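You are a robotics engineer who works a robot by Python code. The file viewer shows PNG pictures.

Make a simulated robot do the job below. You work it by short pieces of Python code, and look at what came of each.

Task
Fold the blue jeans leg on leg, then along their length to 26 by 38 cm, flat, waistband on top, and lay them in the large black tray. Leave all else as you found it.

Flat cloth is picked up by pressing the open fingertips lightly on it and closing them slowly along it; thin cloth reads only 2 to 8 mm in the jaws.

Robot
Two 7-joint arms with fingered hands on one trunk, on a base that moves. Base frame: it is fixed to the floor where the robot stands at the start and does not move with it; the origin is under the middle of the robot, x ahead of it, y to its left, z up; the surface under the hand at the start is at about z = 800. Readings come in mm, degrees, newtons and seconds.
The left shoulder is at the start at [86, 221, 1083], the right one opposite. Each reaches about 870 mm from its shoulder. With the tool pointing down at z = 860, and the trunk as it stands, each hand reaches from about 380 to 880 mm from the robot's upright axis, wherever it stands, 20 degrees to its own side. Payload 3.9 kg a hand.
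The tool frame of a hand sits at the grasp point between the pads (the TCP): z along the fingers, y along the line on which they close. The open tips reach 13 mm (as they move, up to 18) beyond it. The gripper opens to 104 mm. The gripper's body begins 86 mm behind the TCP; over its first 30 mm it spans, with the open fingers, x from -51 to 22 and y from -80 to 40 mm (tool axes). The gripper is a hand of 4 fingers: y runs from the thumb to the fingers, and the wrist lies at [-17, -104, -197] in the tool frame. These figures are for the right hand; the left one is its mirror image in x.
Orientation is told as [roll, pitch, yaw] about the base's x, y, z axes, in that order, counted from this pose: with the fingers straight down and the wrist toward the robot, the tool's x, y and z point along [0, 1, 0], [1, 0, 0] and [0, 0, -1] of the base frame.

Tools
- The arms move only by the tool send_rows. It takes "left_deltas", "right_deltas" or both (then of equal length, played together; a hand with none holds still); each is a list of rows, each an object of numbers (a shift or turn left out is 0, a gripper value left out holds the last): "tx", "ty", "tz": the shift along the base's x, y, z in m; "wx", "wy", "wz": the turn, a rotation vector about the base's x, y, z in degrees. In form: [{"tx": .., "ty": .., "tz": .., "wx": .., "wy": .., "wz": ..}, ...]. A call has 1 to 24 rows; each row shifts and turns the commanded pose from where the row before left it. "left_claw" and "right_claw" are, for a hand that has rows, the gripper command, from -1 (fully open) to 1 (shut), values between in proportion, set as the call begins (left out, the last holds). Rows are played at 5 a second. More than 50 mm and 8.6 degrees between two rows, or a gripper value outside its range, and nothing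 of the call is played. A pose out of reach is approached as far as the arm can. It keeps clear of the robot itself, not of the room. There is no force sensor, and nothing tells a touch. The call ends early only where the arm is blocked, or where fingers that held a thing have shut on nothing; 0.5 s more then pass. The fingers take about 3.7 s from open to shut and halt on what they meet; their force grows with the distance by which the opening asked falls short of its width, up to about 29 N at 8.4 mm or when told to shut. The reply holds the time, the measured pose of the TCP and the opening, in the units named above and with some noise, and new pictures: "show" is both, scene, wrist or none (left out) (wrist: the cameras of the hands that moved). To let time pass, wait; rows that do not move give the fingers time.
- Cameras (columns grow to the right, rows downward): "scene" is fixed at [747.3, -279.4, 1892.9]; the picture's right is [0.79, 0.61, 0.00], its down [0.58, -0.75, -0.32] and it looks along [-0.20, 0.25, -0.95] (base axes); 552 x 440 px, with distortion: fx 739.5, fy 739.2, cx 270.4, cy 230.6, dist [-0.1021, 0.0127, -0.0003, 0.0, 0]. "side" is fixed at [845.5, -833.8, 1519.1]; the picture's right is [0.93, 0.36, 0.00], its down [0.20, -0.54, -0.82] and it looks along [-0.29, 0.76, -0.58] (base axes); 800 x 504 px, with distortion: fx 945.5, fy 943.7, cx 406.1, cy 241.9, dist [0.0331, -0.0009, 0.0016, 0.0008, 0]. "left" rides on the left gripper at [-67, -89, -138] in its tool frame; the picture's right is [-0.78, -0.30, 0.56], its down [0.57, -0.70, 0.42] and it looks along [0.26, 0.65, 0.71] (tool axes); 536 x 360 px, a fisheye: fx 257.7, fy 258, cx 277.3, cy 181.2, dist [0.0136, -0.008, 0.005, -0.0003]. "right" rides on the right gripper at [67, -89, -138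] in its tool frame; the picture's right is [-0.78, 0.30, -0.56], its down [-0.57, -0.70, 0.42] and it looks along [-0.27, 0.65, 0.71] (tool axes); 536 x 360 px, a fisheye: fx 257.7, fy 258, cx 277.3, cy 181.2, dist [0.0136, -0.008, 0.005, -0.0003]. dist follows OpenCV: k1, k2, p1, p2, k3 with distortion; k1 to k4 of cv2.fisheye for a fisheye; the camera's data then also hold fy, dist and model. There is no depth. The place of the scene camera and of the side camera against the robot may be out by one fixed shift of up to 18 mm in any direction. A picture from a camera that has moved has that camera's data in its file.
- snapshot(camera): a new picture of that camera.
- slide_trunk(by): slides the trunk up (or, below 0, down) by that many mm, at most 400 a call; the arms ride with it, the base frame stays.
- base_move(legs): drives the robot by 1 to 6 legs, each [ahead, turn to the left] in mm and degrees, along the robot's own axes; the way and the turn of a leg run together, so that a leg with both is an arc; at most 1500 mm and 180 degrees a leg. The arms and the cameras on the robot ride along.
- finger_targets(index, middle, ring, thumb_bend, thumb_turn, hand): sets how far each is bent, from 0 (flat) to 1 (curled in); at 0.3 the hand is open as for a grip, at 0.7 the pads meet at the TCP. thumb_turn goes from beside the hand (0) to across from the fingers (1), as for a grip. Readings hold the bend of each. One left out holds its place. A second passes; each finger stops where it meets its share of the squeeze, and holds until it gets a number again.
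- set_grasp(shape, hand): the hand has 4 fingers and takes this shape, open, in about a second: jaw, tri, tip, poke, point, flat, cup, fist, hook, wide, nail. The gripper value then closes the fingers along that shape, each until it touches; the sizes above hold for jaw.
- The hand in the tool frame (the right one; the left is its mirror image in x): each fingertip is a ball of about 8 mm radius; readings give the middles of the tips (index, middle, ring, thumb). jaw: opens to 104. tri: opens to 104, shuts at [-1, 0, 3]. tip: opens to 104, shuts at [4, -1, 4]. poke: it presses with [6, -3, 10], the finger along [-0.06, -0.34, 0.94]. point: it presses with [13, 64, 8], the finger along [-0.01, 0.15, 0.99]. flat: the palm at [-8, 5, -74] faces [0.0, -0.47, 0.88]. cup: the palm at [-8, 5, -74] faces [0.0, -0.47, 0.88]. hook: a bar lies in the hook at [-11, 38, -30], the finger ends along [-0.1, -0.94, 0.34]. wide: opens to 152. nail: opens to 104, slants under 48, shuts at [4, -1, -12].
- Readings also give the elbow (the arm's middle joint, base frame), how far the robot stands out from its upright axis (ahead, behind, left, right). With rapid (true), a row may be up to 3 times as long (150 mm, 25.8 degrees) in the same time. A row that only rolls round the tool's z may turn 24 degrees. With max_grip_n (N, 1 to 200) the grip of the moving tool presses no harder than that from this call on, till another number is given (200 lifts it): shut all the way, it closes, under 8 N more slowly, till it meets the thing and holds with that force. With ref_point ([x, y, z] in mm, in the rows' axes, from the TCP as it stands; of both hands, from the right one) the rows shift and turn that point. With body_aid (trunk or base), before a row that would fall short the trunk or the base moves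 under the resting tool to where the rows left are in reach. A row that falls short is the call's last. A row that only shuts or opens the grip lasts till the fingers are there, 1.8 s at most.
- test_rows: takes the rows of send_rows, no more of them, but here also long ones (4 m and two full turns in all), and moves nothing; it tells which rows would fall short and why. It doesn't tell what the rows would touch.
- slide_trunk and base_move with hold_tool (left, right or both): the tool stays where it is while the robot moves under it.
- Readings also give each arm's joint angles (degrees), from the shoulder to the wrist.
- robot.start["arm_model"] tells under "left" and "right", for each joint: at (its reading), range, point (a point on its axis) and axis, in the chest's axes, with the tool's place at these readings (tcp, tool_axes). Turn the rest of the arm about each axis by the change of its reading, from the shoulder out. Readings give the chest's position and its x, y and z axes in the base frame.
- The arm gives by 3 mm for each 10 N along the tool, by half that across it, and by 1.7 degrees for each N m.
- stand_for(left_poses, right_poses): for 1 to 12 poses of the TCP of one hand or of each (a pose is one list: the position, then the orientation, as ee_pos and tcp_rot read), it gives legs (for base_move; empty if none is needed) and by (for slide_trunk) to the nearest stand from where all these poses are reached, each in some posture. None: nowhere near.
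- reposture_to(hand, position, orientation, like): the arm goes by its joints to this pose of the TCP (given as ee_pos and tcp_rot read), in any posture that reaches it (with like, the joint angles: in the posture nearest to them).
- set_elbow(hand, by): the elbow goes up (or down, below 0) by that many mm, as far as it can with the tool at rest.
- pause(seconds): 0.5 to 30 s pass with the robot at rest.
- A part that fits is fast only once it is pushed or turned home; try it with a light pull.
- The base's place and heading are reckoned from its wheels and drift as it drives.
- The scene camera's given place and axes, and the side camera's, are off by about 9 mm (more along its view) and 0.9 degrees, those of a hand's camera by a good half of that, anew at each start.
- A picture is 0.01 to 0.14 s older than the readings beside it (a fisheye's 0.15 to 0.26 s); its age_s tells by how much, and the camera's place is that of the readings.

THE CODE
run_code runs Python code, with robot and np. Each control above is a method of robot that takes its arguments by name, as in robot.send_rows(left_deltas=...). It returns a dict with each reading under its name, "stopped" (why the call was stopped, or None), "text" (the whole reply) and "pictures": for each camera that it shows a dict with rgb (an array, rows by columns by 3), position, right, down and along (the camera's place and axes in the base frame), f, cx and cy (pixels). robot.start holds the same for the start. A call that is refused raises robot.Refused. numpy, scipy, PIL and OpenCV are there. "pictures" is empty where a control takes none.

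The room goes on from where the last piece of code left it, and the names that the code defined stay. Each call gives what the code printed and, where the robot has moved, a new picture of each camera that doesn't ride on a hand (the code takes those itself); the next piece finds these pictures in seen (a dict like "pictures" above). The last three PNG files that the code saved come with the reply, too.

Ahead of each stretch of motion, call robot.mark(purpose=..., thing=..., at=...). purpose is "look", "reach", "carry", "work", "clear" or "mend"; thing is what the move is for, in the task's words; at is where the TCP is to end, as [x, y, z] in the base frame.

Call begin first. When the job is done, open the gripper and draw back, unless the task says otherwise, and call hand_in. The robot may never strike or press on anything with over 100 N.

Request:
begin()

```text
The code runs in /workdir/runs/start0.
time: 0.0
left_ee_pos: [461.0, 95.6, 1006.6]
left_tcp_rot: [-0.3, 0.0, -0.1]
left_gripper_width: 103.7
left_shape: jaw
left_bend: [0.3, 0.3, 0.3, 0.3, 0.98]
left_fingertips: [[-11.7, 59.3, 2.8], [10.9, 60.0, 3.7], [34.9, 60.4, 0.3], [-0.1, -60.6, 0.8]]
left_joint angles: [53.0, 50.0, -30.9, 141.7, 54.3, -114.9, 75.1]
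left_elbow: [303.0, 397.1, 1001.0]
right_ee_pos: [465.7, -233.4, 915.1]
right_tcp_rot: [-0.5, 0.1, -0.2]
right_gripper_width: 103.7
right_shape: jaw
right_bend: [0.3, 0.3, 0.3, 0.3, 0.98]
right_fingertips: [[12.2, 58.5, 3.3], [-10.0, 60.1, 4.2], [-34.5, 58.5, 0.2], [-0.4, -60.0, 1.2]]
right_joint angles: [13.6, 37.9, -7.1, 143.7, 30.0, -109.1, 38.1]
right_elbow: [167.1, -392.8, 858.9]
trunk travel left (down, up): [-528.0, 412.0]
robot x, y, heading: [-0.9, 0.7, 0.2]
stands out: [540.0, 240.0, 480.0, 470.0]
chest position: [0.3, -0.0, 1075.4]
chest axes: [[1.0, 0.0, -0.0001], [0.0, 1.0, 0.0], [0.0001, 0.0, 1.0]]
at 0 s; pictures: scene, side
```

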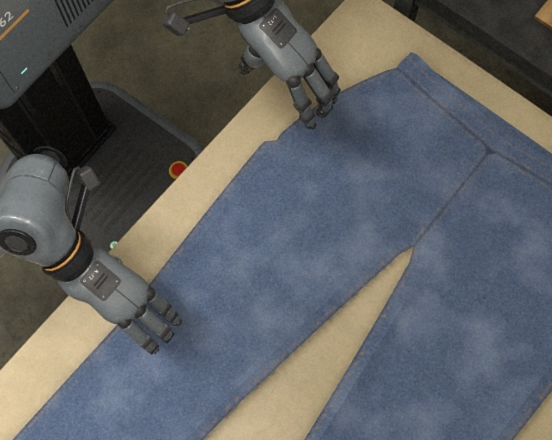

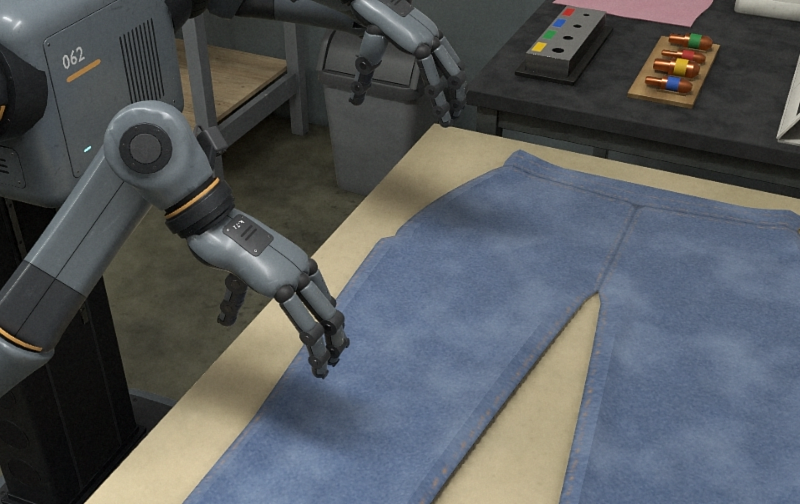

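```python
from PIL import Image
import cv2, json
print({k:(v if k not in('pictures','text') else '...') for k,v in robot.start.items()})
P={}
for c in ['left','right','scene','side']:
    r=robot.snapshot(camera=c)
    p=r['pictures'][c]; P[c]=p
    print(c,{k:v for k,v in p.items() if k!='rgb'})
for c in ['left','right']:
    Image.fromarray(P[c]['rgb']).resize((1072,720),Image.LANCZOS).save(c+'.png')
```

```text
{'stopped': None, 'text': '...', 'time': 0.0, 'left_ee_pos': [461.0, 95.6, 1006.6], 'left_tcp_rot': [-0.3, 0.0, -0.1], 'left_gripper_width': 103.7, 'left_shape': 'jaw', 'left_bend': [0.3, 0.3, 0.3, 0.3, 0.98], 'left_fingertips': [[-11.7, 59.3, 2.8], [10.9, 60.0, 3.7], [34.9, 60.4, 0.3], [-0.1, -60.6, 0.8]], 'left_joint angles': [53.0, 50.0, -30.9, 141.7, 54.3, -114.9, 75.1], 'left_elbow': [303.0, 397.1, 1001.0], 'right_ee_pos': [465.7, -233.4, 915.1], 'right_tcp_rot': [-0.5, 0.1, -0.2], 'right_gripper_width': 103.7, 'right_shape': 'jaw', 'right_bend': [0.3, 0.3, 0.3, 0.3, 0.98], 'right_fingertips': [[12.2, 58.5, 3.3], [-10.0, 60.1, 4.2], [-34.5, 58.5, 0.2], [-0.4, -60.0, 1.2]], 'right_joint angles': [13.6, 37.9, -7.1, 143.7, 30.0, -109.1, 38.1], 'right_elbow': [167.1, -392.8, 858.9], 'trunk travel left (down, up)': [-528.0, 412.0], 'robot x, y, heading': [-0.9, 0.7, 0.2], 'stands out': [540.0, 240.0, 480.0, 470.0], 'chest position': [0.3, -0.0, 1075.4], 'chest axes': [[1.0, 0.0, -0.0001], [0.0, 1.0, 0.0], [0.0001, 0.0, 1.0]], 'pictures': '...', 'arm_model': {'left': {'at': [53.0, 49.95, -30.91, 141.68, 54.27, -114.89, 75.1], 'range': [[-66.0, 170.0], [-23.0, 147.0], [-147.0, 147.0], [2.0, 144.0], [-164.0, 164.0], [-115.0, 115.0], [-172.0, 172.0]], 'point': [[69.8, 153.6, 0.1], [86.2, 220.7, 7.9], [144.5, 278.5, -20.2], [302.4, 396.6, -74.7], [324.6, 300.4, -19.6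], [356.1, 113.8, 127.7], [389.2, 113.5, 83.8]], 'axis': [[0.0, -0.9553, -0.2955], [0.6017, -0.236, 0.763], [-0.6716, -0.6666, 0.3235], [0.0618, -0.4855, -0.8721], [0.069, 0.8737, -0.4815], [-0.7722, -0.2588, -0.5803], [-0.602, 0.0059, 0.7985]], 'slides': [False, False, False, False, False, False, False], 'tcp': [460.6, 95.6, -68.7], 'tool_axes': [[0.0022, 1.0, -0.0057], [1.0, -0.0022, 0.0003], [0.0002, -0.0057, -1.0]]}, 'right': {'at': [13.61, 37.92, -7.07, 143.66, 30.02, -109.11, 38.09], 'range': [[-66.0, 170.0], [-23.0, 147.0], [-147.0, 147.0], [2.0, 144.0], [-164.0, 164.0], [-115.0, 115.0], [-172.0, 172.0]], 'point': [[69.8, -153.5, 0.1], [74.7, -222.9, 0.6], [93.8, -275.5, -65.6], [167.4, -393.4, -215.8], [238.3, -336.0, -149.0], [361.2, -248.3, 37.2], [394.3, -248.8, -6.7]], 'axis': [[0.0, -0.9553, 0.2955], [-0.9719, -0.0695, -0.2249], [0.2201, -0.6068, -0.7638], [0.0369, -0.7773, 0.6281], [0.4003, 0.5874, 0.7034], [0.49, -0.7858, 0.3773], [0.6006, -0.0094, -0.7995]], 'slides': [False, False, False, False, False, False, False], 'tcp': [465.5, -233.6, -159.6], 'tool_axes': [[0.004, 1.0, -0.0087], [1.0, -0.004, -0.0015], [-0.0015, -0.0087, -1.0]]}}}
left {'position': array([ 371.9,   29.4, 1144.5]), 'right': array([-0.298 , -0.7782, -0.5529]), 'down': array([-0.7013,  0.5715, -0.4264]), 'along': array([ 0.6477,  0.2607, -0.7159]), 'f': 257.7, 'cx': 277.3, 'cy': 181.2, 'fy': 258.0, 'dist': array([ 0.0136, -0.008 ,  0.005 , -0.0003]), 'model': 'fisheye', 'age_s': 0.224}
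right {'position': array([ 377.1, -164.6, 1053.6]), 'right': array([ 0.2956, -0.7723,  0.5624]), 'down': array([-0.7043, -0.5739, -0.4179]), 'along': array([ 0.6455, -0.2726, -0.7135]), 'f': 257.7, 'cx': 277.3, 'cy': 181.2, 'fy': 258.0, 'dist': array([ 0.0136, -0.008 ,  0.005 , -0.0003]), 'model': 'fisheye', 'age_s': 0.159}
scene {'position': array([ 747.3, -279.4, 1892.9]), 'right': array([0.7896, 0.6136, 0.    ]), 'down': array([ 0.5812, -0.748 , -0.3204]), 'along': array([-0.1966,  0.253 , -0.9473]), 'f': 739.5, 'cx': 270.4, 'cy': 230.6, 'fy': 739.2, 'dist': array([-0.1021,  0.0127, -0.0003,  0.    ,  0.    ]), 'model': 'radial', 'age_s': 0.091}
side {'position': array([ 845.5, -833.8, 1519.1]), 'right': array([0.9348, 0.3551, 0.    ]), 'down': array([ 0.2043, -0.5378, -0.8179]), 'along': array([-0.2905,  0.7646, -0.5753]), 'f': 945.5, 'cx': 406.1, 'cy': 241.9, 'fy': 943.7, 'dist': array([ 0.0331, -0.0009,  0.0016,  0.0008,  0.    ]), 'model': 'radial', 'age_s': 0.088}
at 0 s; pictures: left.png, right.png
```

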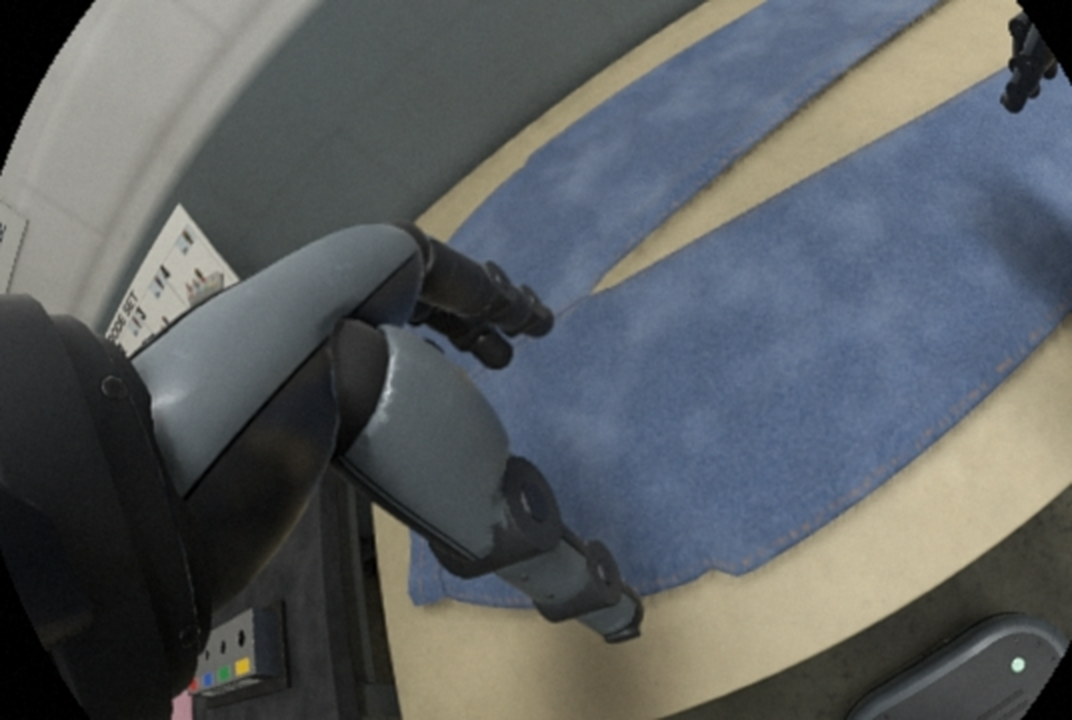

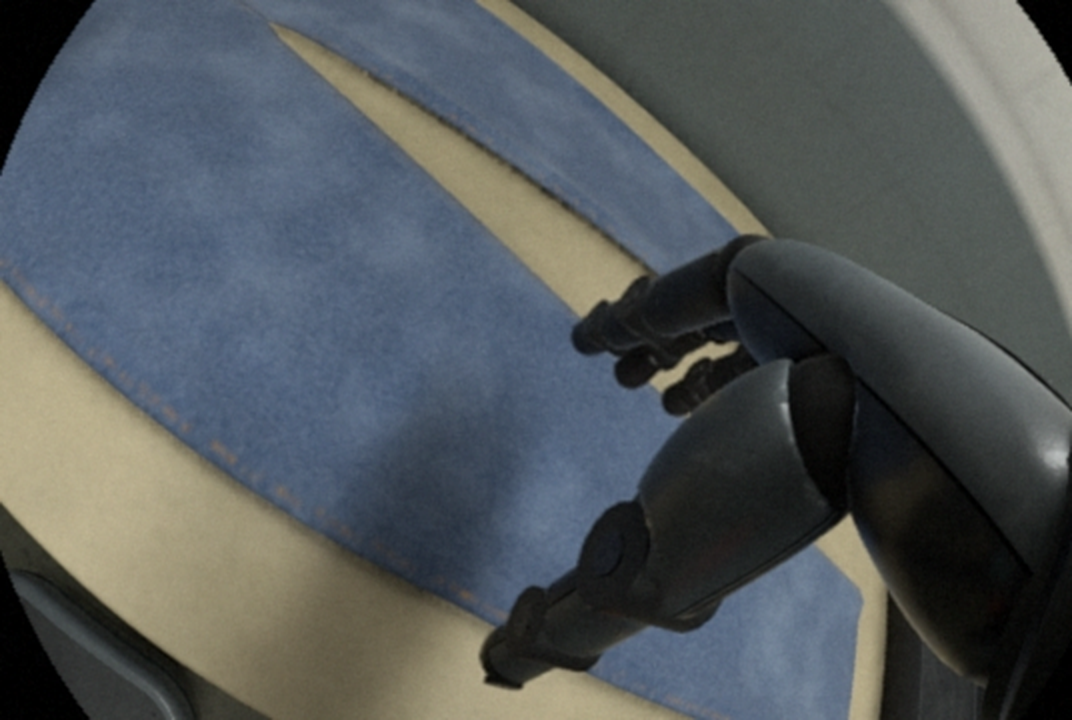

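```python
def proj(p,X):
    X=np.asarray(X,float); d=X-p['position']
    x=d@p['right']; y=d@p['down']; z=d@p['along']
    k=p['dist']
    if p['model']=='fisheye':
        r=np.hypot(x,y); th=np.arctan2(r,z)
        td=th*(1+k[0]*th**2+k[1]*th**4+k[2]*th**6+k[3]*th**8)
        s=td/np.maximum(r,1e-9)
        u=p['f']*x*s+p['cx']; v=p['fy']*y*s+p['cy']
        bad=th>1.5
    else:
        a=x/z;b=y/z;r2=a*a+b*b
        rad=1+k[0]*r2+k[1]*r2**2+k[4]*r2**3
        aa=a*rad+2*k[2]*a*b+k[3]*(r2+2*a*a); bb=b*rad+k[2]*(r2+2*b*b)+2*k[3]*a*b
        u=p['f']*aa+p['cx']; v=p['fy']*bb+p['cy']
        bad=(z<=0)|(r2>1.0)
    u=np.where(bad,-1e4,u); v=np.where(bad,-1e4,v)
    return np.stack([u,v],-1)
def ray(p,uv):
    K=np.array([[p['f'],0,p['cx']],[0,p['fy'],p['cy']],[0,0,1.]])
    if p['model']=='fisheye':
        a=(uv[0]-p['cx'])/p['f']; b=(uv[1]-p['cy'])/p['fy']; td=np.hypot(a,b); k=p['dist']; th=td
        for i in range(20): th=td/(1+k[0]*th**2+k[1]*th**4+k[2]*th**6+k[3]*th**8)
        s=np.sin(th)/max(td,1e-9); d=a*s*p['right']+b*s*p['down']+np.cos(th)*p['along']
    else:
        q=cv2.undistortPoints(np.array([[uv]],float),K,np.array(p['dist'],float))[0,0]
        d=q[0]*p['right']+q[1]*p['down']+p['along']
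    return d/np.linalg.norm(d)
def hit(p,uv,z=800):
    d=ray(p,uv); t=(z-p['position'][2])/d[2]; return p['position']+t*d
def tri(obs):
    A=np.zeros((3,3));b=np.zeros(3)
    for p,uv in obs:
        d=ray(p,uv); M=np.eye(3)-np.outer(d,d); A+=M; b+=M@p['position']
    X=np.linalg.solve(A,b)
    return X,[float(np.linalg.norm(np.cross(X-p['position'],ray(p,uv)))) for p,uv in obs]
def ortho(p,z=800,xr=(200,1200),yr=(-1000,600),s=1.5,grid=True):
    xs=np.arange(xr[1],xr[0],-s); ys=np.arange(yr[1],yr[0],-s)
    Y,X=np.meshgrid(ys,xs)
    uv=proj(p,np.stack([X,Y,np.full_like(X,z)],-1)).astype(np.float32)
    im=cv2.remap(np.ascontiguousarray(p['rgb']),uv[...,0],uv[...,1],cv2.INTER_CUBIC)
    if grid:
        o=im.copy()
        for x in range(int(np.ceil(xr[0]/100))*100,xr[1]+1,100):
            r=int(round((xr[1]-x)/s)); cv2.line(o,(0,r),(im.shape[1],r),(255,255,255),1)
        for y in range(int(np.ceil(yr[0]/100))*100,yr[1]+1,100):
            c=int(round((yr[1]-y)/s)); cv2.line(o,(c,0),(c,im.shape[0]),(255,255,255),1)
        im=cv2.addWeighted(im,0.75,o,0.25,0)
        for x in range(int(np.ceil(xr[0]/100))*100,xr[1]+1,100):
            r=int(round((xr[1]-x)/s)); cv2.putText(im,str(x),(2,r-2),0,0.4,(255,255,0),1)
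        for y in range(int(np.ceil(yr[0]/100))*100,yr[1]+1,100):
            c=int(round((yr[1]-y)/s)); cv2.putText(im,str(y),(c+2,12),0,0.4,(255,255,0),1)
    return im
def save(im,n): Image.fromarray(im).save(n)
save(np.vstack([ortho(P['scene']),ortho(P['side'])]),'o1.png')
save(np.vstack([ortho(P['left']),ortho(P['right'])]),'o2.png')
```

```text
at 0 s; pictures: o1.png, o2.png
```

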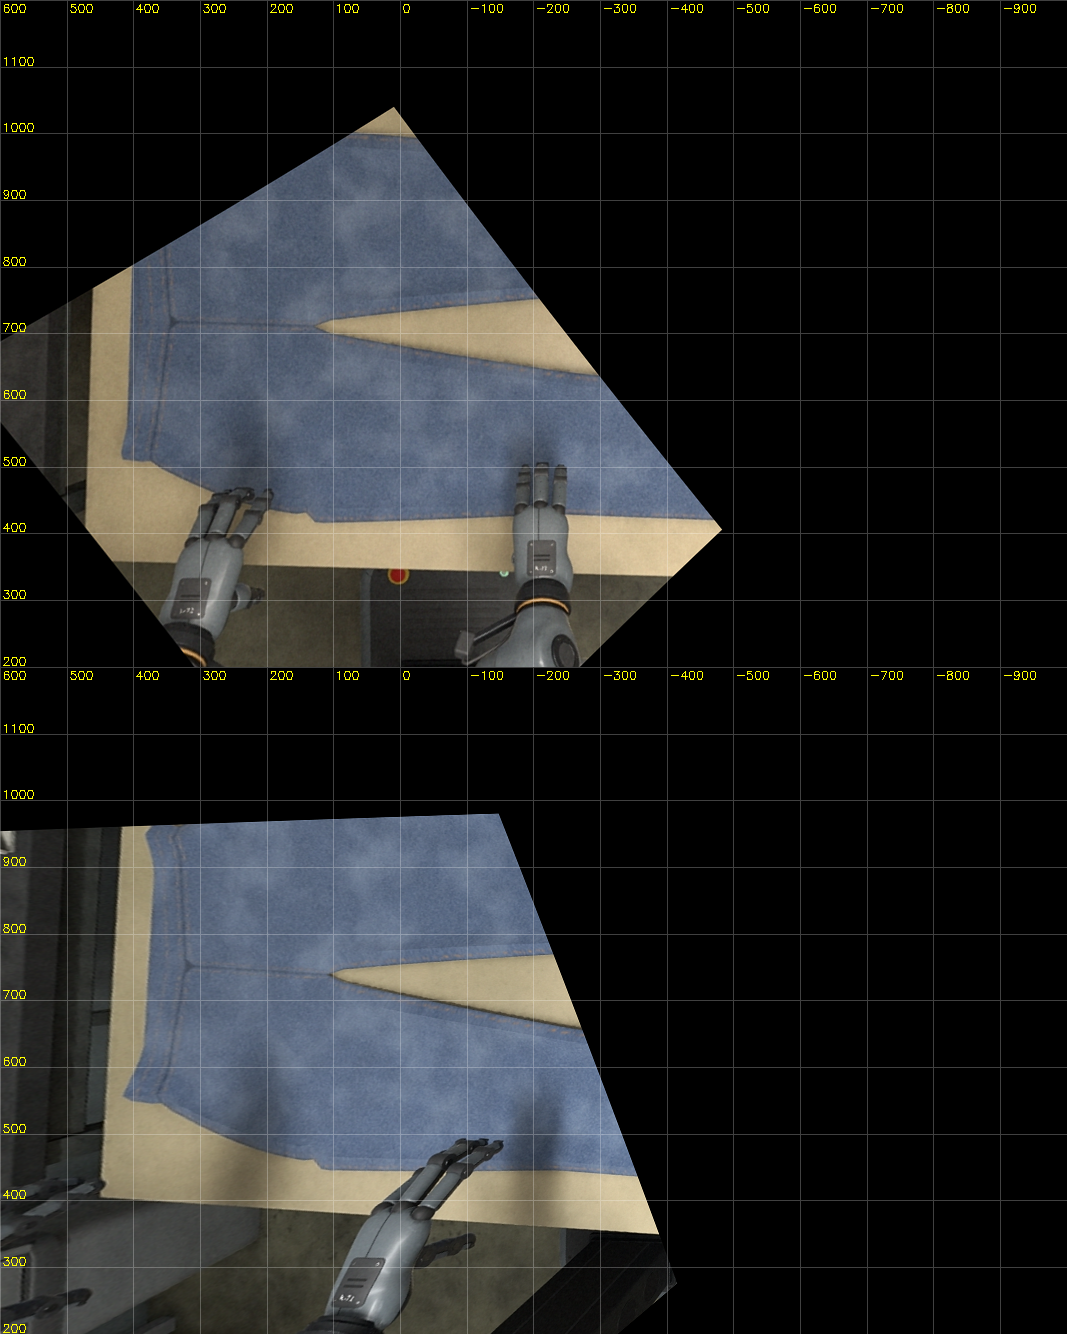

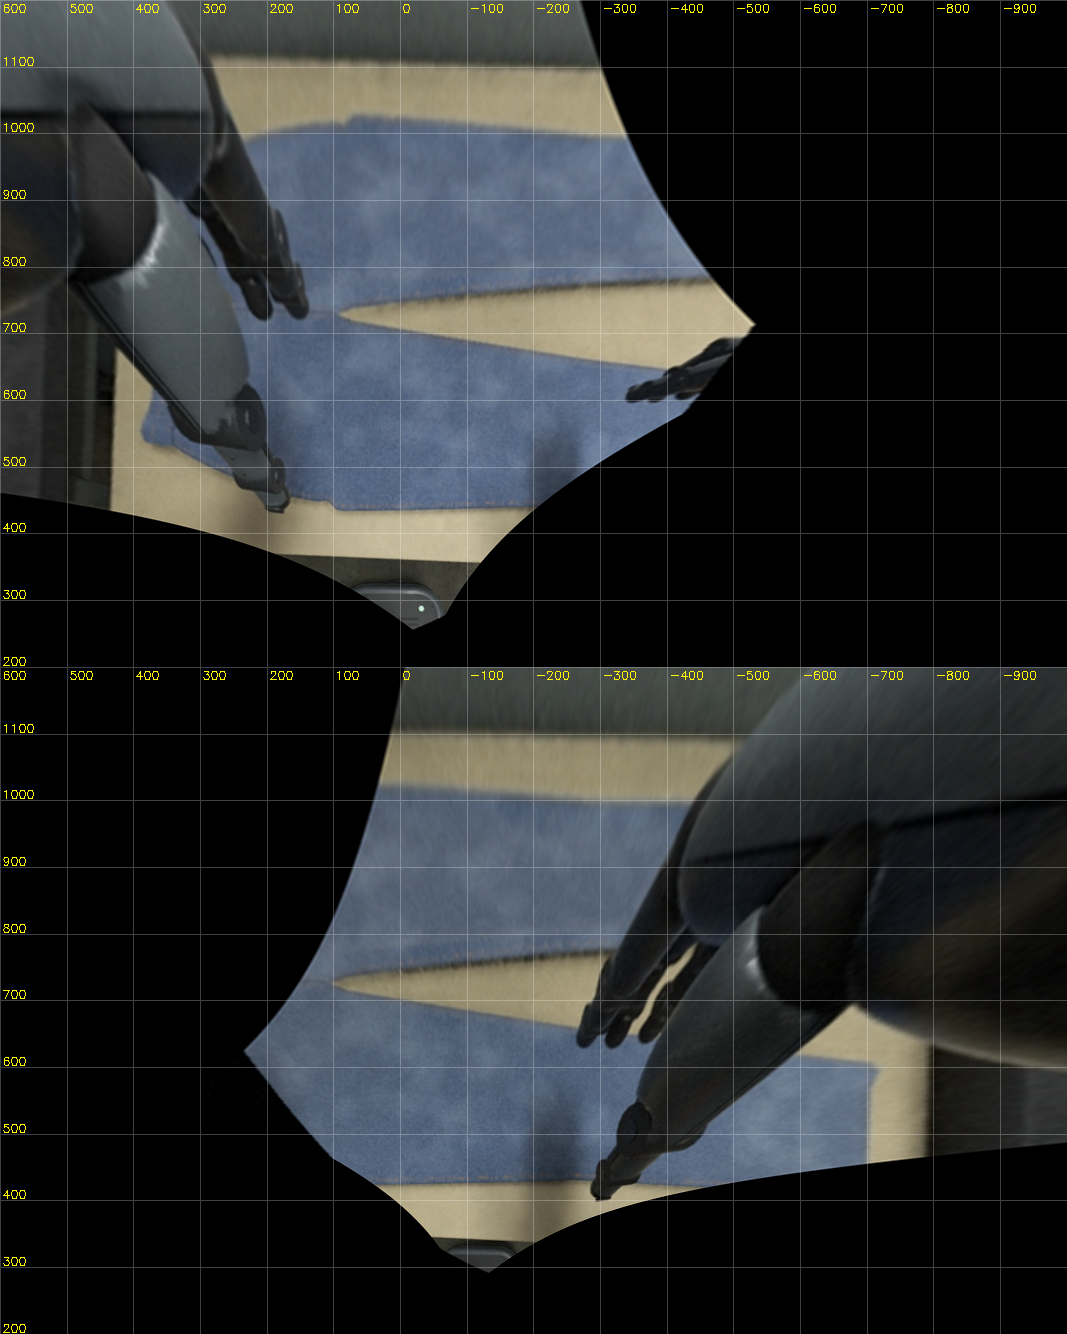

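```python
from scipy.spatial.transform import Rotation as Rot
from scipy.optimize import least_squares
print('LED',tri([(P['left'],(509,332)),(P['scene'],(114,245))]))
print('crotch',tri([(P['left'],(295,147)),(P['right'],(135,11))]), tri([(P['scene'],(413,246)),(P['side'],(598,292))]))
for z in (200,250,300): print(z,'base corner L',hit(P['left'],(505,307),z),hit(P['left'],(440,345),z),'R',hit(P['right'],(40,299),z),hit(P['right'],(85,332),z), 'estop',hit(P['scene'],(178,170),z))
R0=np.array([[0,1,0],[1,0,0],[0,0,-1.]]).T
def Rm(rpy): return Rot.from_euler('xyz',rpy,degrees=True).as_matrix()@R0
def rpy_of(R): return Rot.from_matrix(R@R0.T).as_euler('xyz',degrees=True)
AM=robot.start['arm_model']
def fk(h,q,all=False):
    m=AM[h]; R=np.eye(3); t=np.zeros(3); pts=[]
    for i in range(7):
        p=np.array(m['point'][i]); a=np.array(m['axis'][i]); a=a/np.linalg.norm(a)
        pts.append(R@p+t)
        Ri=Rot.from_rotvec(a*np.radians(q[i]-m['at'][i])).as_matrix()
        t=R@(p-Ri@p)+t; R=R@Ri
    X=R@np.array(m['tcp'])+t; RR=R@np.array(m['tool_axes']).T
    return (X,RR,pts) if all else (X,RR)
def ik(h,X,R,q0=None,chest=(0,0,1075.4)):
    m=AM[h]; lo,hi=np.array(m['range']).T
    q0=np.clip(np.array(m['at'] if q0 is None else q0),lo+1,hi-1)
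    Xc=np.array(X)-np.array(chest)
    def f(q):
        x,r=fk(h,q); return np.r_[x-Xc,200*Rot.from_matrix(r@R.T).as_rotvec(),0.005*(q-q0)]
    s=least_squares(f,q0,bounds=(lo,hi))
    return s.x,np.linalg.norm(s.fun[:6])
for L,Rr in [([950,340,805,0,0,0],[980,-660,805,0,0,0]),([990,230,805,0,0,0],[980,-600,805,0,0,0]),([950,340,805,0,-15,20],[980,-660,805,0,-15,-20]),([950,340,805,0,-25,0],[980,-660,805,0,-25,0])]:
    try: print(robot.stand_for(left_poses=[L],right_poses=[Rr])['text'])
    except Exception as e: print(e)
save(cv2.resize(np.clip((P['right']['rgb'][200:,380:]/255.)**0.5*255,0,255).astype(np.uint8),None,fx=5,fy=5,interpolation=cv2.INTER_CUBIC),'a.png')
save(cv2.resize(P['side']['rgb'],None,fx=1.8,fy=1.8,interpolation=cv2.INTER_CUBIC),'b.png')
save(cv2.resize(P['scene']['rgb'],None,fx=2.2,fy=2.2,interpolation=cv2.INTER_CUBIC),'c.png')
```

```text
LED (array([ 183.25624366, -107.45321242,  371.58144968]), [0.9008127658932186, 0.9008127658932359])
crotch (array([714.65379009,  92.17275136, 810.65614713]), [1.6944005241842597, 1.6944005241842728]) (array([723.25481731, 140.80060681, 771.66135801]), [13.179879246963036, 13.179879246962983])
200 base corner L [ 221.80925683 -165.45794266  200.        ] [237.86343459  80.13572094 200.        ] R [242.33959137  38.00680988 200.        ] [ 240.92106581 -126.35133953  200.        ] estop [116.38787991 157.37025578 200.        ]
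250 base corner L [ 229.75476996 -155.14254072  250.        ] [244.95907066  77.44987018 250.        ] R [250.2332423  26.1390258 250.       ] [ 248.8978075  -128.59177184  250.        ] estop [135.02194335 144.47019506 250.        ]
300 base corner L [ 237.7002831  -144.82713878  300.        ] [252.05470674  74.76401941 300.        ] R [258.12689322  14.27124171 300.        ] [ 256.8745492  -130.83220416  300.        ] estop [153.6560068  131.57013434 300.        ]
legs: [[0.0, -21.8], [403.9, 0.0], [0.0, 21.8]]
by: 0.0
legs: [[0.0, -21.8], [403.9, 0.0], [0.0, 21.8]]
by: 0.0
legs: [[0.0, -11.3], [382.4, 0.0], [0.0, 11.3]]
by: 0.0
legs: [[0.0, -21.8], [403.9, 0.0], [0.0, 21.8]]
by: 0.0
at 0 s; pictures: scene, side, a.png, b.png, c.png
```

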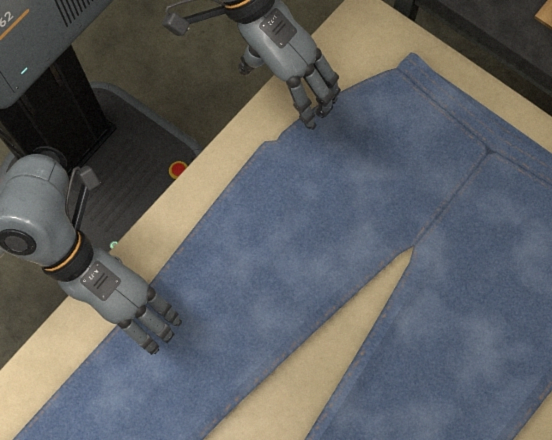

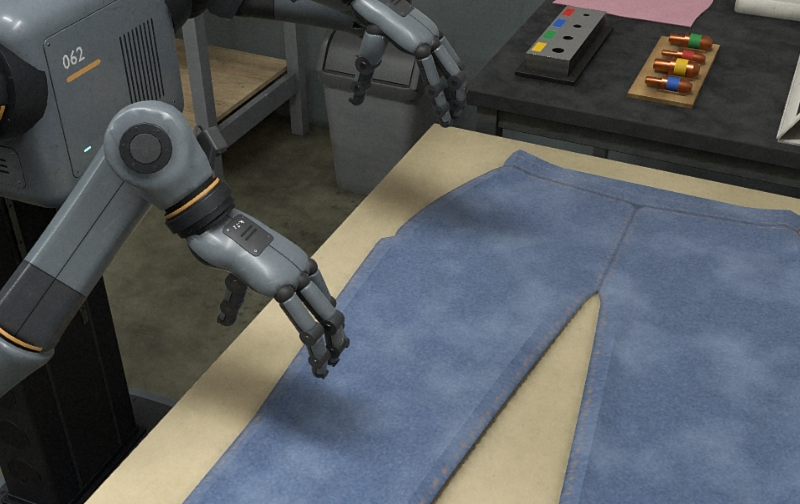

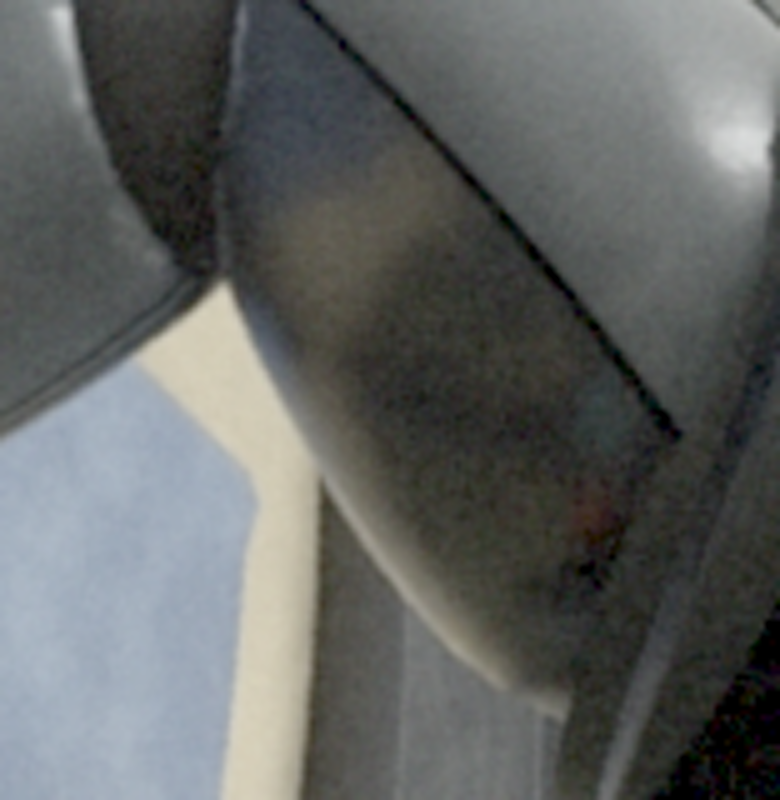

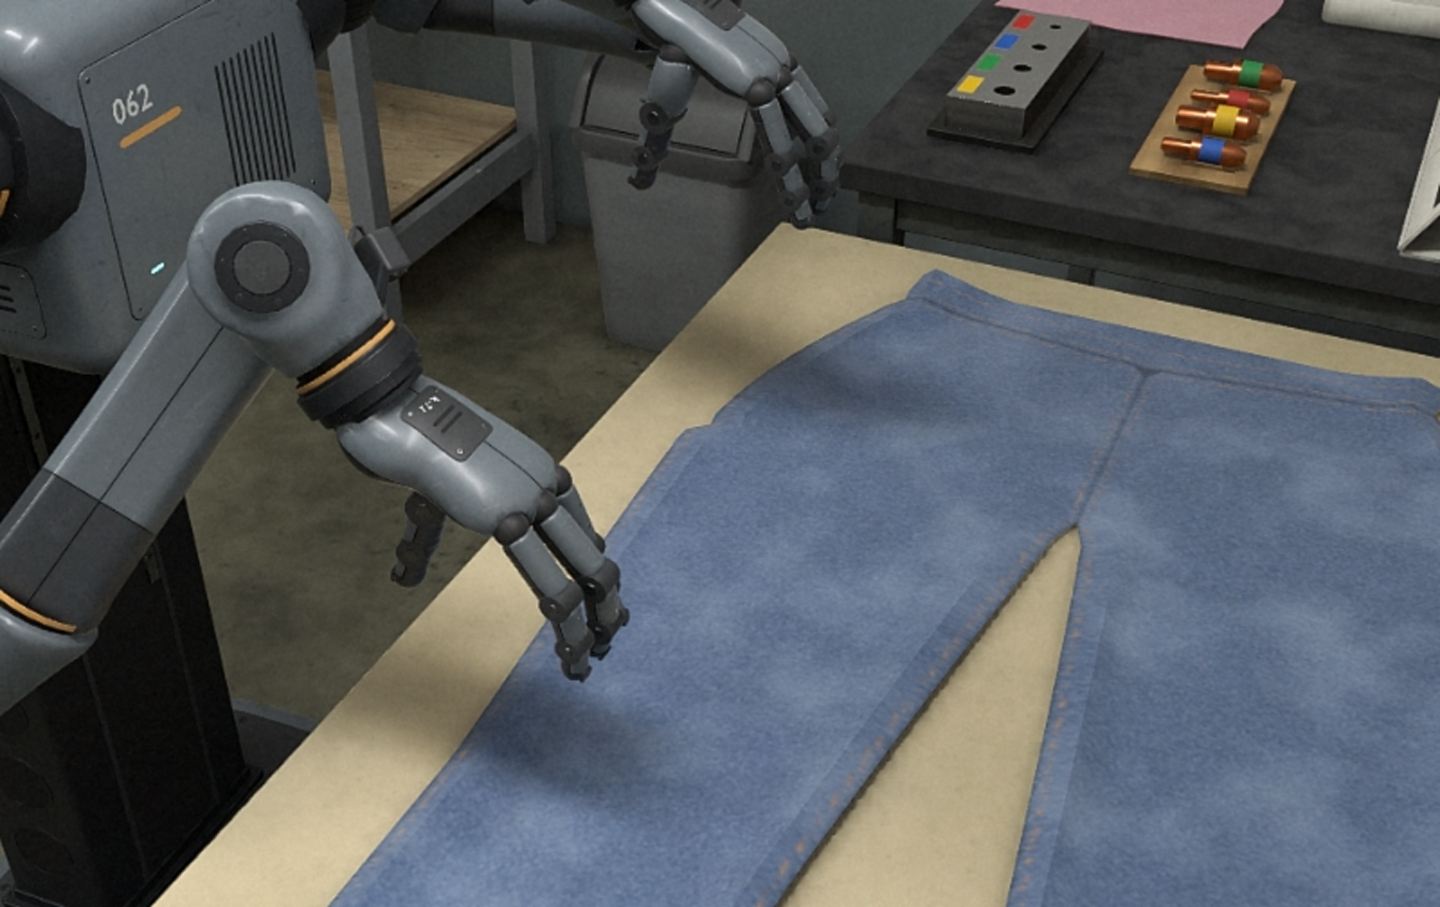

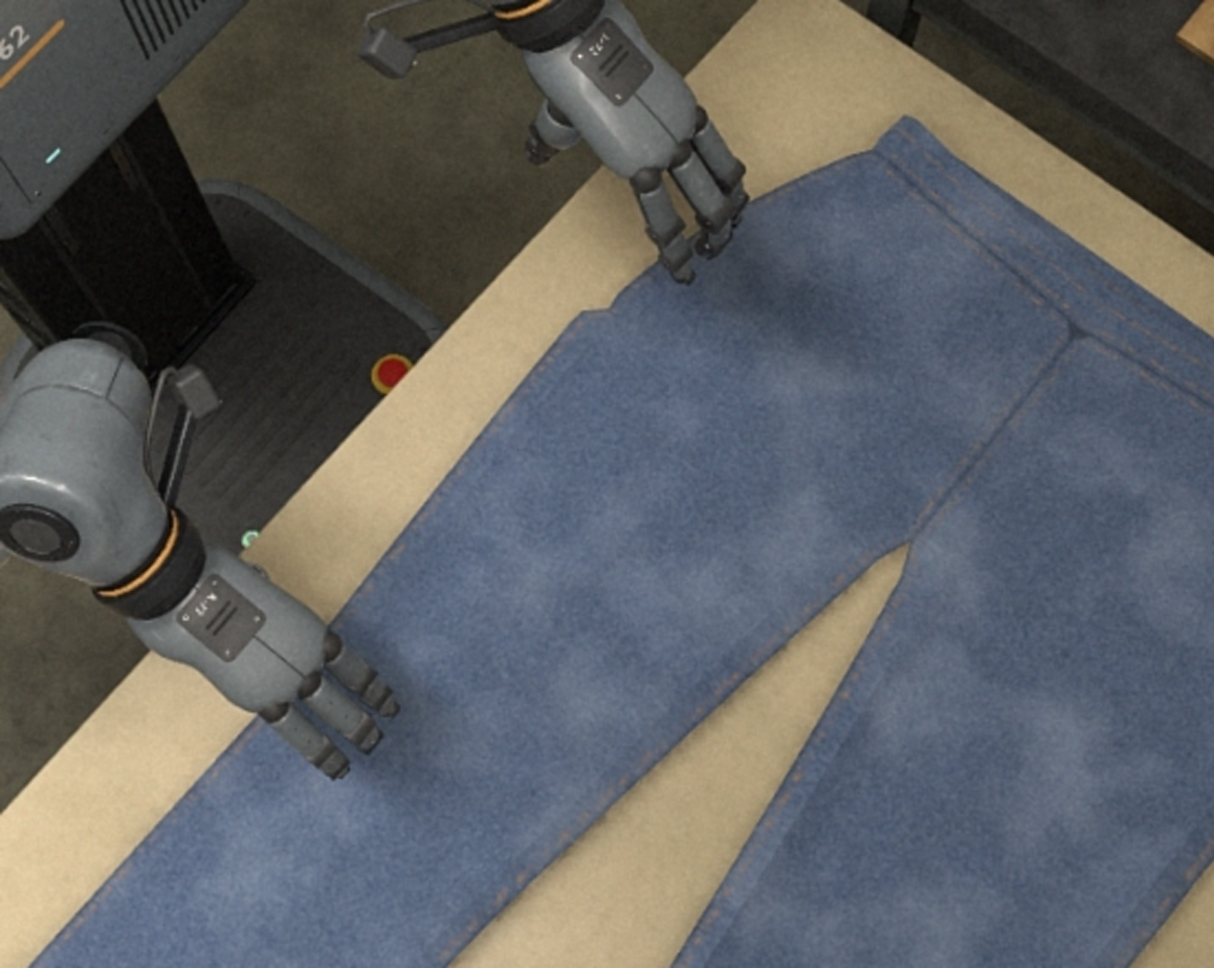

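```python
import time
t=time.time()
def maxreach(h,y,z,rpy,cz):
    q=None; best=None
    for x in range(500,1000,20):
        qq,e=ik(h,[x,y,z],Rm(rpy),q,(0,0,cz))
        if e>2: break
        q=qq; best=x
    return best
for cz in (1075,1200):
  for y in (-450,-520):
    for rpy in ([0,0,0],[0,0,-30],[0,-20,0],[0,-20,-25],[0,-35,-25],[-20,-20,-20]):
        print(cz,y,rpy,maxreach('right',y,810,rpy,cz))
print(time.time()-t)
# chest front corners
print(tri([(P['scene'],(24,71)),(P['side'],(87.5,149))]))
print(tri([(P['scene'],(412,53)),(P['side'],(520,150))]),tri([(P['scene'],(398,68)),(P['side'],(504,166))]),tri([(P['scene'],(265,142)),(P['side'],(382,238))]),tri([(P['scene'],(488,151)),(P['side'],(636,207))]))
```

```text
1075 -450 [0, 0, 0] 780
1075 -450 [0, 0, -30] 780
1075 -450 [0, -20, 0] 820
1075 -450 [0, -20, -25] 840
1075 -450 [0, -35, -25] 860
1075 -450 [-20, -20, -20] 840
1075 -520 [0, 0, 0] 740
1075 -520 [0, 0, -30] 760
1075 -520 [0, -20, 0] 800
1075 -520 [0, -20, -25] 820
1075 -520 [0, -35, -25] 840
1075 -520 [-20, -20, -20] 820
1200 -450 [0, 0, 0] 740
1200 -450 [0, 0, -30] 760
1200 -450 [0, -20, 0] 780
1200 -450 [0, -20, -25] 800
1200 -450 [0, -35, -25] 820
1200 -450 [-20, -20, -20] 800
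1200 -520 [0, 0, 0] 700
1200 -520 [0, 0, -30] 740
1200 -520 [0, -20, 0] 740
1200 -520 [0, -20, -25] 780
1200 -520 [0, -35, -25] 780
1200 -520 [-20, -20, -20] 780
17.66451096534729
(array([136.5160365 , -55.71719795, 969.33758742]), [11.042639884965078, 11.04263988496474])
(array([535.30192699, 420.23678299, 796.2049229 ]), [21.160772556033702, 21.160772556033866]) (array([524.63519623, 389.45183095, 780.97468179]), [16.053632099609107, 16.05363209960907]) (array([429.5611185 , 133.87089081, 788.783357  ]), [12.782539737826422, 12.78253973782652]) (array([732.13210805, 357.15079697, 772.08229599]), [15.76820377285812, 15.768203772857994])
at 0 s; pictures: none, as the robot has not moved
```

```python
from scipy.interpolate import PchipInterpolator, CubicSpline
from scipy.spatial.transform import Slerp
S=dict(robot.start)
def upd(r):
    for k,v in r.items():
        if k not in('pictures',): S[k]=v
    return r
def cur(h): return np.array(S[h+'_ee_pos'],float),Rm(S[h+'_tcp_rot'])
def asR(r):
    r=np.array(r,float); return r if r.shape==(3,3) else Rm(r)
def poses(h,wps,n,ease=0.25,start=None,knots=None):
    p0,r0=cur(h) if start is None else (np.array(start[0],float),asR(start[1]))
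    Ps=[p0]+[np.array(w[0],float) for w in wps]; Rs=[r0]
    for w in wps: Rs.append(Rs[-1] if w[1] is None else asR(w[1]))
    if knots is None:
        d=[max(np.linalg.norm(Ps[i+1]-Ps[i])/50,np.degrees(Rot.from_matrix(Rs[i+1]@Rs[i].T).magnitude())/8.6,1e-3) for i in range(len(wps))]
        k=np.r_[0,np.cumsum(d)]; k/=k[-1]
    else: k=np.r_[0,knots]
    tt=(np.arange(n)+.5)/n
    v=np.minimum(1,np.minimum(tt,1-tt)/ease+0.15) if ease>0 else np.ones(n)
    s=np.r_[0,np.cumsum(v)]; s/=s[-1]; s=np.clip(s,0,1)
    X=PchipInterpolator(k,np.array(Ps))(s); R=Slerp(k,Rot.from_matrix(Rs))(s)
    return X,R
def torows(X,R):
    rows=[]
    for i in range(1,len(X)):
        d=(X[i]-X[i-1])/1000; w=(R[i]*R[i-1].inv()).as_rotvec(degrees=True)
        rows.append(dict(tx=float(d[0]),ty=float(d[1]),tz=float(d[2]),wx=float(w[0]),wy=float(w[1]),wz=float(w[2])))
    return rows
def okrows(rows,vm=49,wm=8.4):
    return all(np.linalg.norm([r['tx'],r['ty'],r['tz']])*1000<=vm and np.linalg.norm([r['wx'],r['wy'],r['wz']])<=wm for r in rows)
def plan(L=None,R=None,n=None,vm=45,wm=8.0,**kw):
    m=n or 2
    while True:
        out={}
        if L: out['left_deltas']=torows(*poses('left',L,m,**kw))
        if R: out['right_deltas']=torows(*poses('right',R,m,**kw))
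        if all(okrows(v,vm,wm) for v in out.values()): return out
        m+=1
def st():
    for h in('left','right'):
        print(h,S[h+'_ee_pos'],S[h+'_tcp_rot'],'w',S[h+'_gripper_width'],'elbow',S[h+'_elbow'],'q',S[h+'_joint angles'])
    print('t',S['time'],'base',S['robot x, y, heading'],'chest',S['chest position'],'stopped',S['stopped'])
def play(pl,**kw):
    n=len(next(iter(pl.values()))); k=int(np.ceil(n/24)); b=np.linspace(0,n,k+1).round().astype(int)
    for i in range(k):
        r=upd(robot.send_rows(**{h:v[b[i]:b[i+1]] for h,v in pl.items()},**kw))
        if r['stopped']: print('STOP',r['stopped']); break
    return r
def test(pl):
    n=len(next(iter(pl.values())))
    if n>24:
        k=int(np.ceil(n/24)); q={}
        for h,v in pl.items():
            o=[]
            for i in range(0,n,k):
                g=v[i:i+k]; Rr=Rot.identity()
                for r in g: Rr=Rot.from_rotvec([r['wx'],r['wy'],r['wz']],degrees=True)*Rr
                w=Rr.as_rotvec(degrees=True)
                o.append(dict(tx=sum(r['tx'] for r in g),ty=sum(r['ty'] for r in g),tz=sum(r['tz'] for r in g),wx=float(w[0]),wy=float(w[1]),wz=float(w[2])))
            q[h]=o
        pl=q
    print(n,'rows:',robot.test_rows(**pl)['text'])
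HIST=[]
def snap(c):
    p=robot.snapshot(camera=c)['pictures'][c]; HIST.append((c,p)); return p
def big(p,n,f=2,g=1.0):
    im=p['rgb']
    if g!=1: im=np.clip((im/255.)**g*255,0,255).astype(np.uint8)
    im=cv2.resize(im,None,fx=f,fy=f,interpolation=cv2.INTER_CUBIC)
    if n: save(im,n)
    return im
pl=plan(L=[([350,340,1030],[0,0,10])],R=[([440,-500,1100],[0,-10,-55])])
test(pl)
```

```text
9 rows: left hand would fall short: row 2, 3, 4, 5, 6, 7, 8, 9 (row 2: joint 4, 6 at its end (1 is at the shoulder); short by 24.0 mm and 1.0 degrees; another posture of the arm reaches the last pose; with body_aid the robot looks for a place from which the rows are in reach)
left fingertips at the last pose, as now bent (base frame): [[410.0, 338.0, 1027.0], [407.0, 361.0, 1026.0], [403.0, 385.0, 1030.0], [291.0, 330.0, 1029.0]]
right fingertips at the last pose, as now bent (base frame): [[483.0, -541.0, 1108.0], [465.0, -555.0, 1107.0], [445.0, -568.0, 1111.0], [406.0, -452.0, 1089.0]]
at 0 s; pictures: scene, side
```

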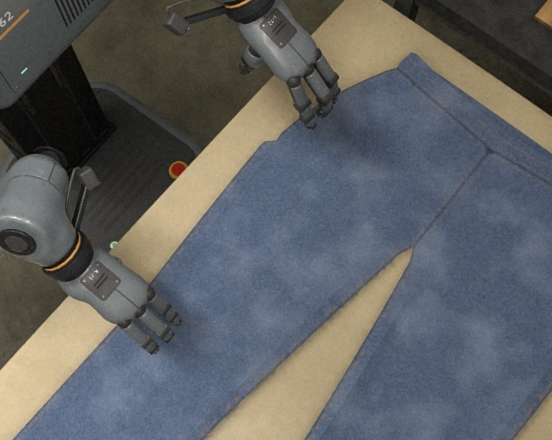

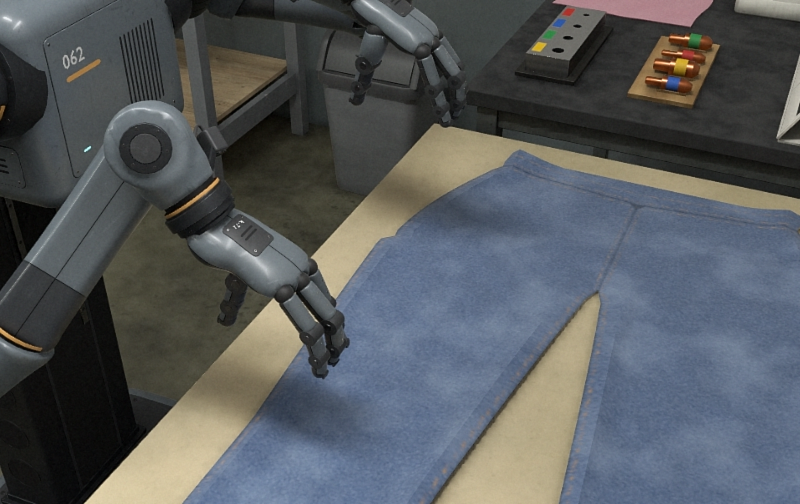

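```python
for L in ([([450,290,1010],[0,0,0]),([350,480,1010],[0,0,5])],[([460,290,1000],[0,-5,0]),([360,450,980],[0,-5,5])]):
    pl=plan(L=L,R=[([440,-500,1100],[0,-10,-55])])
    test(pl)
```

```text
12 rows: left hand would fall short: row 3, 4 (row 3: joint 4, 6 at its end (1 is at the shoulder); short by 20.0 mm and 0.0 degrees; another posture of the arm reaches the last pose; with body_aid the robot looks for a place from which the rows are in reach)
left fingertips at the last pose, as now bent (base frame): [[409.0, 473.0, 1007.0], [408.0, 496.0, 1006.0], [406.0, 520.0, 1010.0], [290.0, 475.0, 1009.0]]
right fingertips at the last pose, as now bent (base frame): [[483.0, -541.0, 1108.0], [465.0, -555.0, 1107.0], [444.0, -568.0, 1111.0], [406.0, -452.0, 1089.0]]
12 rows: left hand would fall short: row 3, 4, 5, 6, 7, 8, 9, 10, 11, 12 (row 3: joint 4, 6 at its end (1 is at the shoulder); short by 37.0 mm and 1.0 degrees; another posture of the arm reaches the last pose; with body_aid the robot looks for a place from which the rows are in reach)
left fingertips at the last pose, as now bent (base frame): [[420.0, 443.0, 982.0], [419.0, 466.0, 981.0], [416.0, 490.0, 985.0], [300.0, 445.0, 974.0]]
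right fingertips at the last pose, as now bent (base frame): [[483.0, -541.0, 1108.0], [465.0, -555.0, 1107.0], [444.0, -568.0, 1111.0], [406.0, -452.0, 1089.0]]
at 0 s; pictures: scene, side
```

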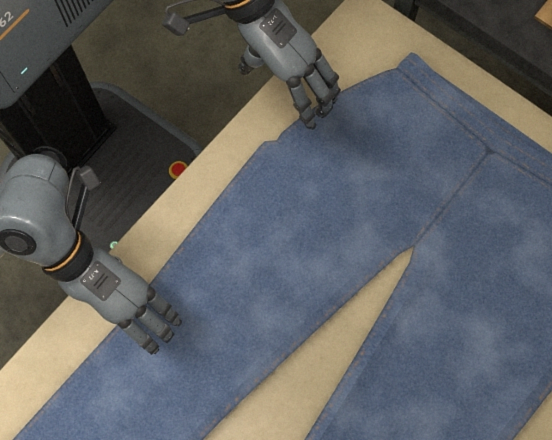

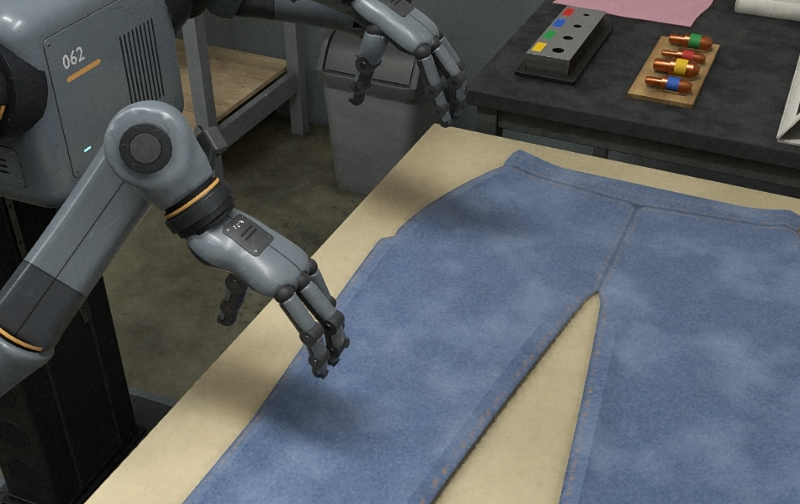

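```python
pl=plan(L=[([475,200,1015],[0,0,0]),([450,360,1020],[0,0,2]),([350,490,1020],[0,0,5])],R=[([440,-500,1100],[0,-10,-55])])
t=robot.test_rows(**pl)['text']; print(t)
if 'fall short' not in t:
    robot.mark(purpose='look',thing='large black tray and the room under the table',at=[440,-500,1100])
    play(pl); st()
    L1=snap('left');R1=snap('right'); big(L1,'left.png',g=0.7); big(R1,'right.png',g=0.7)
```

```text
every row is in reach
left fingertips at the last pose, as now bent (base frame): [[410.0, 483.0, 1017.0], [409.0, 506.0, 1016.0], [406.0, 530.0, 1020.0], [290.0, 485.0, 1019.0]]
right fingertips at the last pose, as now bent (base frame): [[483.0, -541.0, 1108.0], [465.0, -555.0, 1107.0], [444.0, -568.0, 1111.0], [406.0, -452.0, 1089.0]]
left [349.7, 490.3, 1019.8] [-0.2, -0.1, 4.8] w 103.7 elbow [-3.0, 483.0, 964.0] q [-23.4, 60.0, 63.0, 133.7, 81.6, -99.5, 16.2]
right [439.5, -500.2, 1101.0] [-0.2, -10.0, -54.8] w 103.7 elbow [105.9, -509.9, 1046.0] q [4.5, 81.1, 29.6, 126.1, 50.5, -114.4, 67.3]
t 2.9 base [-0.9, 0.7, 0.2] chest [0.2, 0.3, 1073.9] stopped None
at 3 s; pictures: scene, side, left.png, right.png
```

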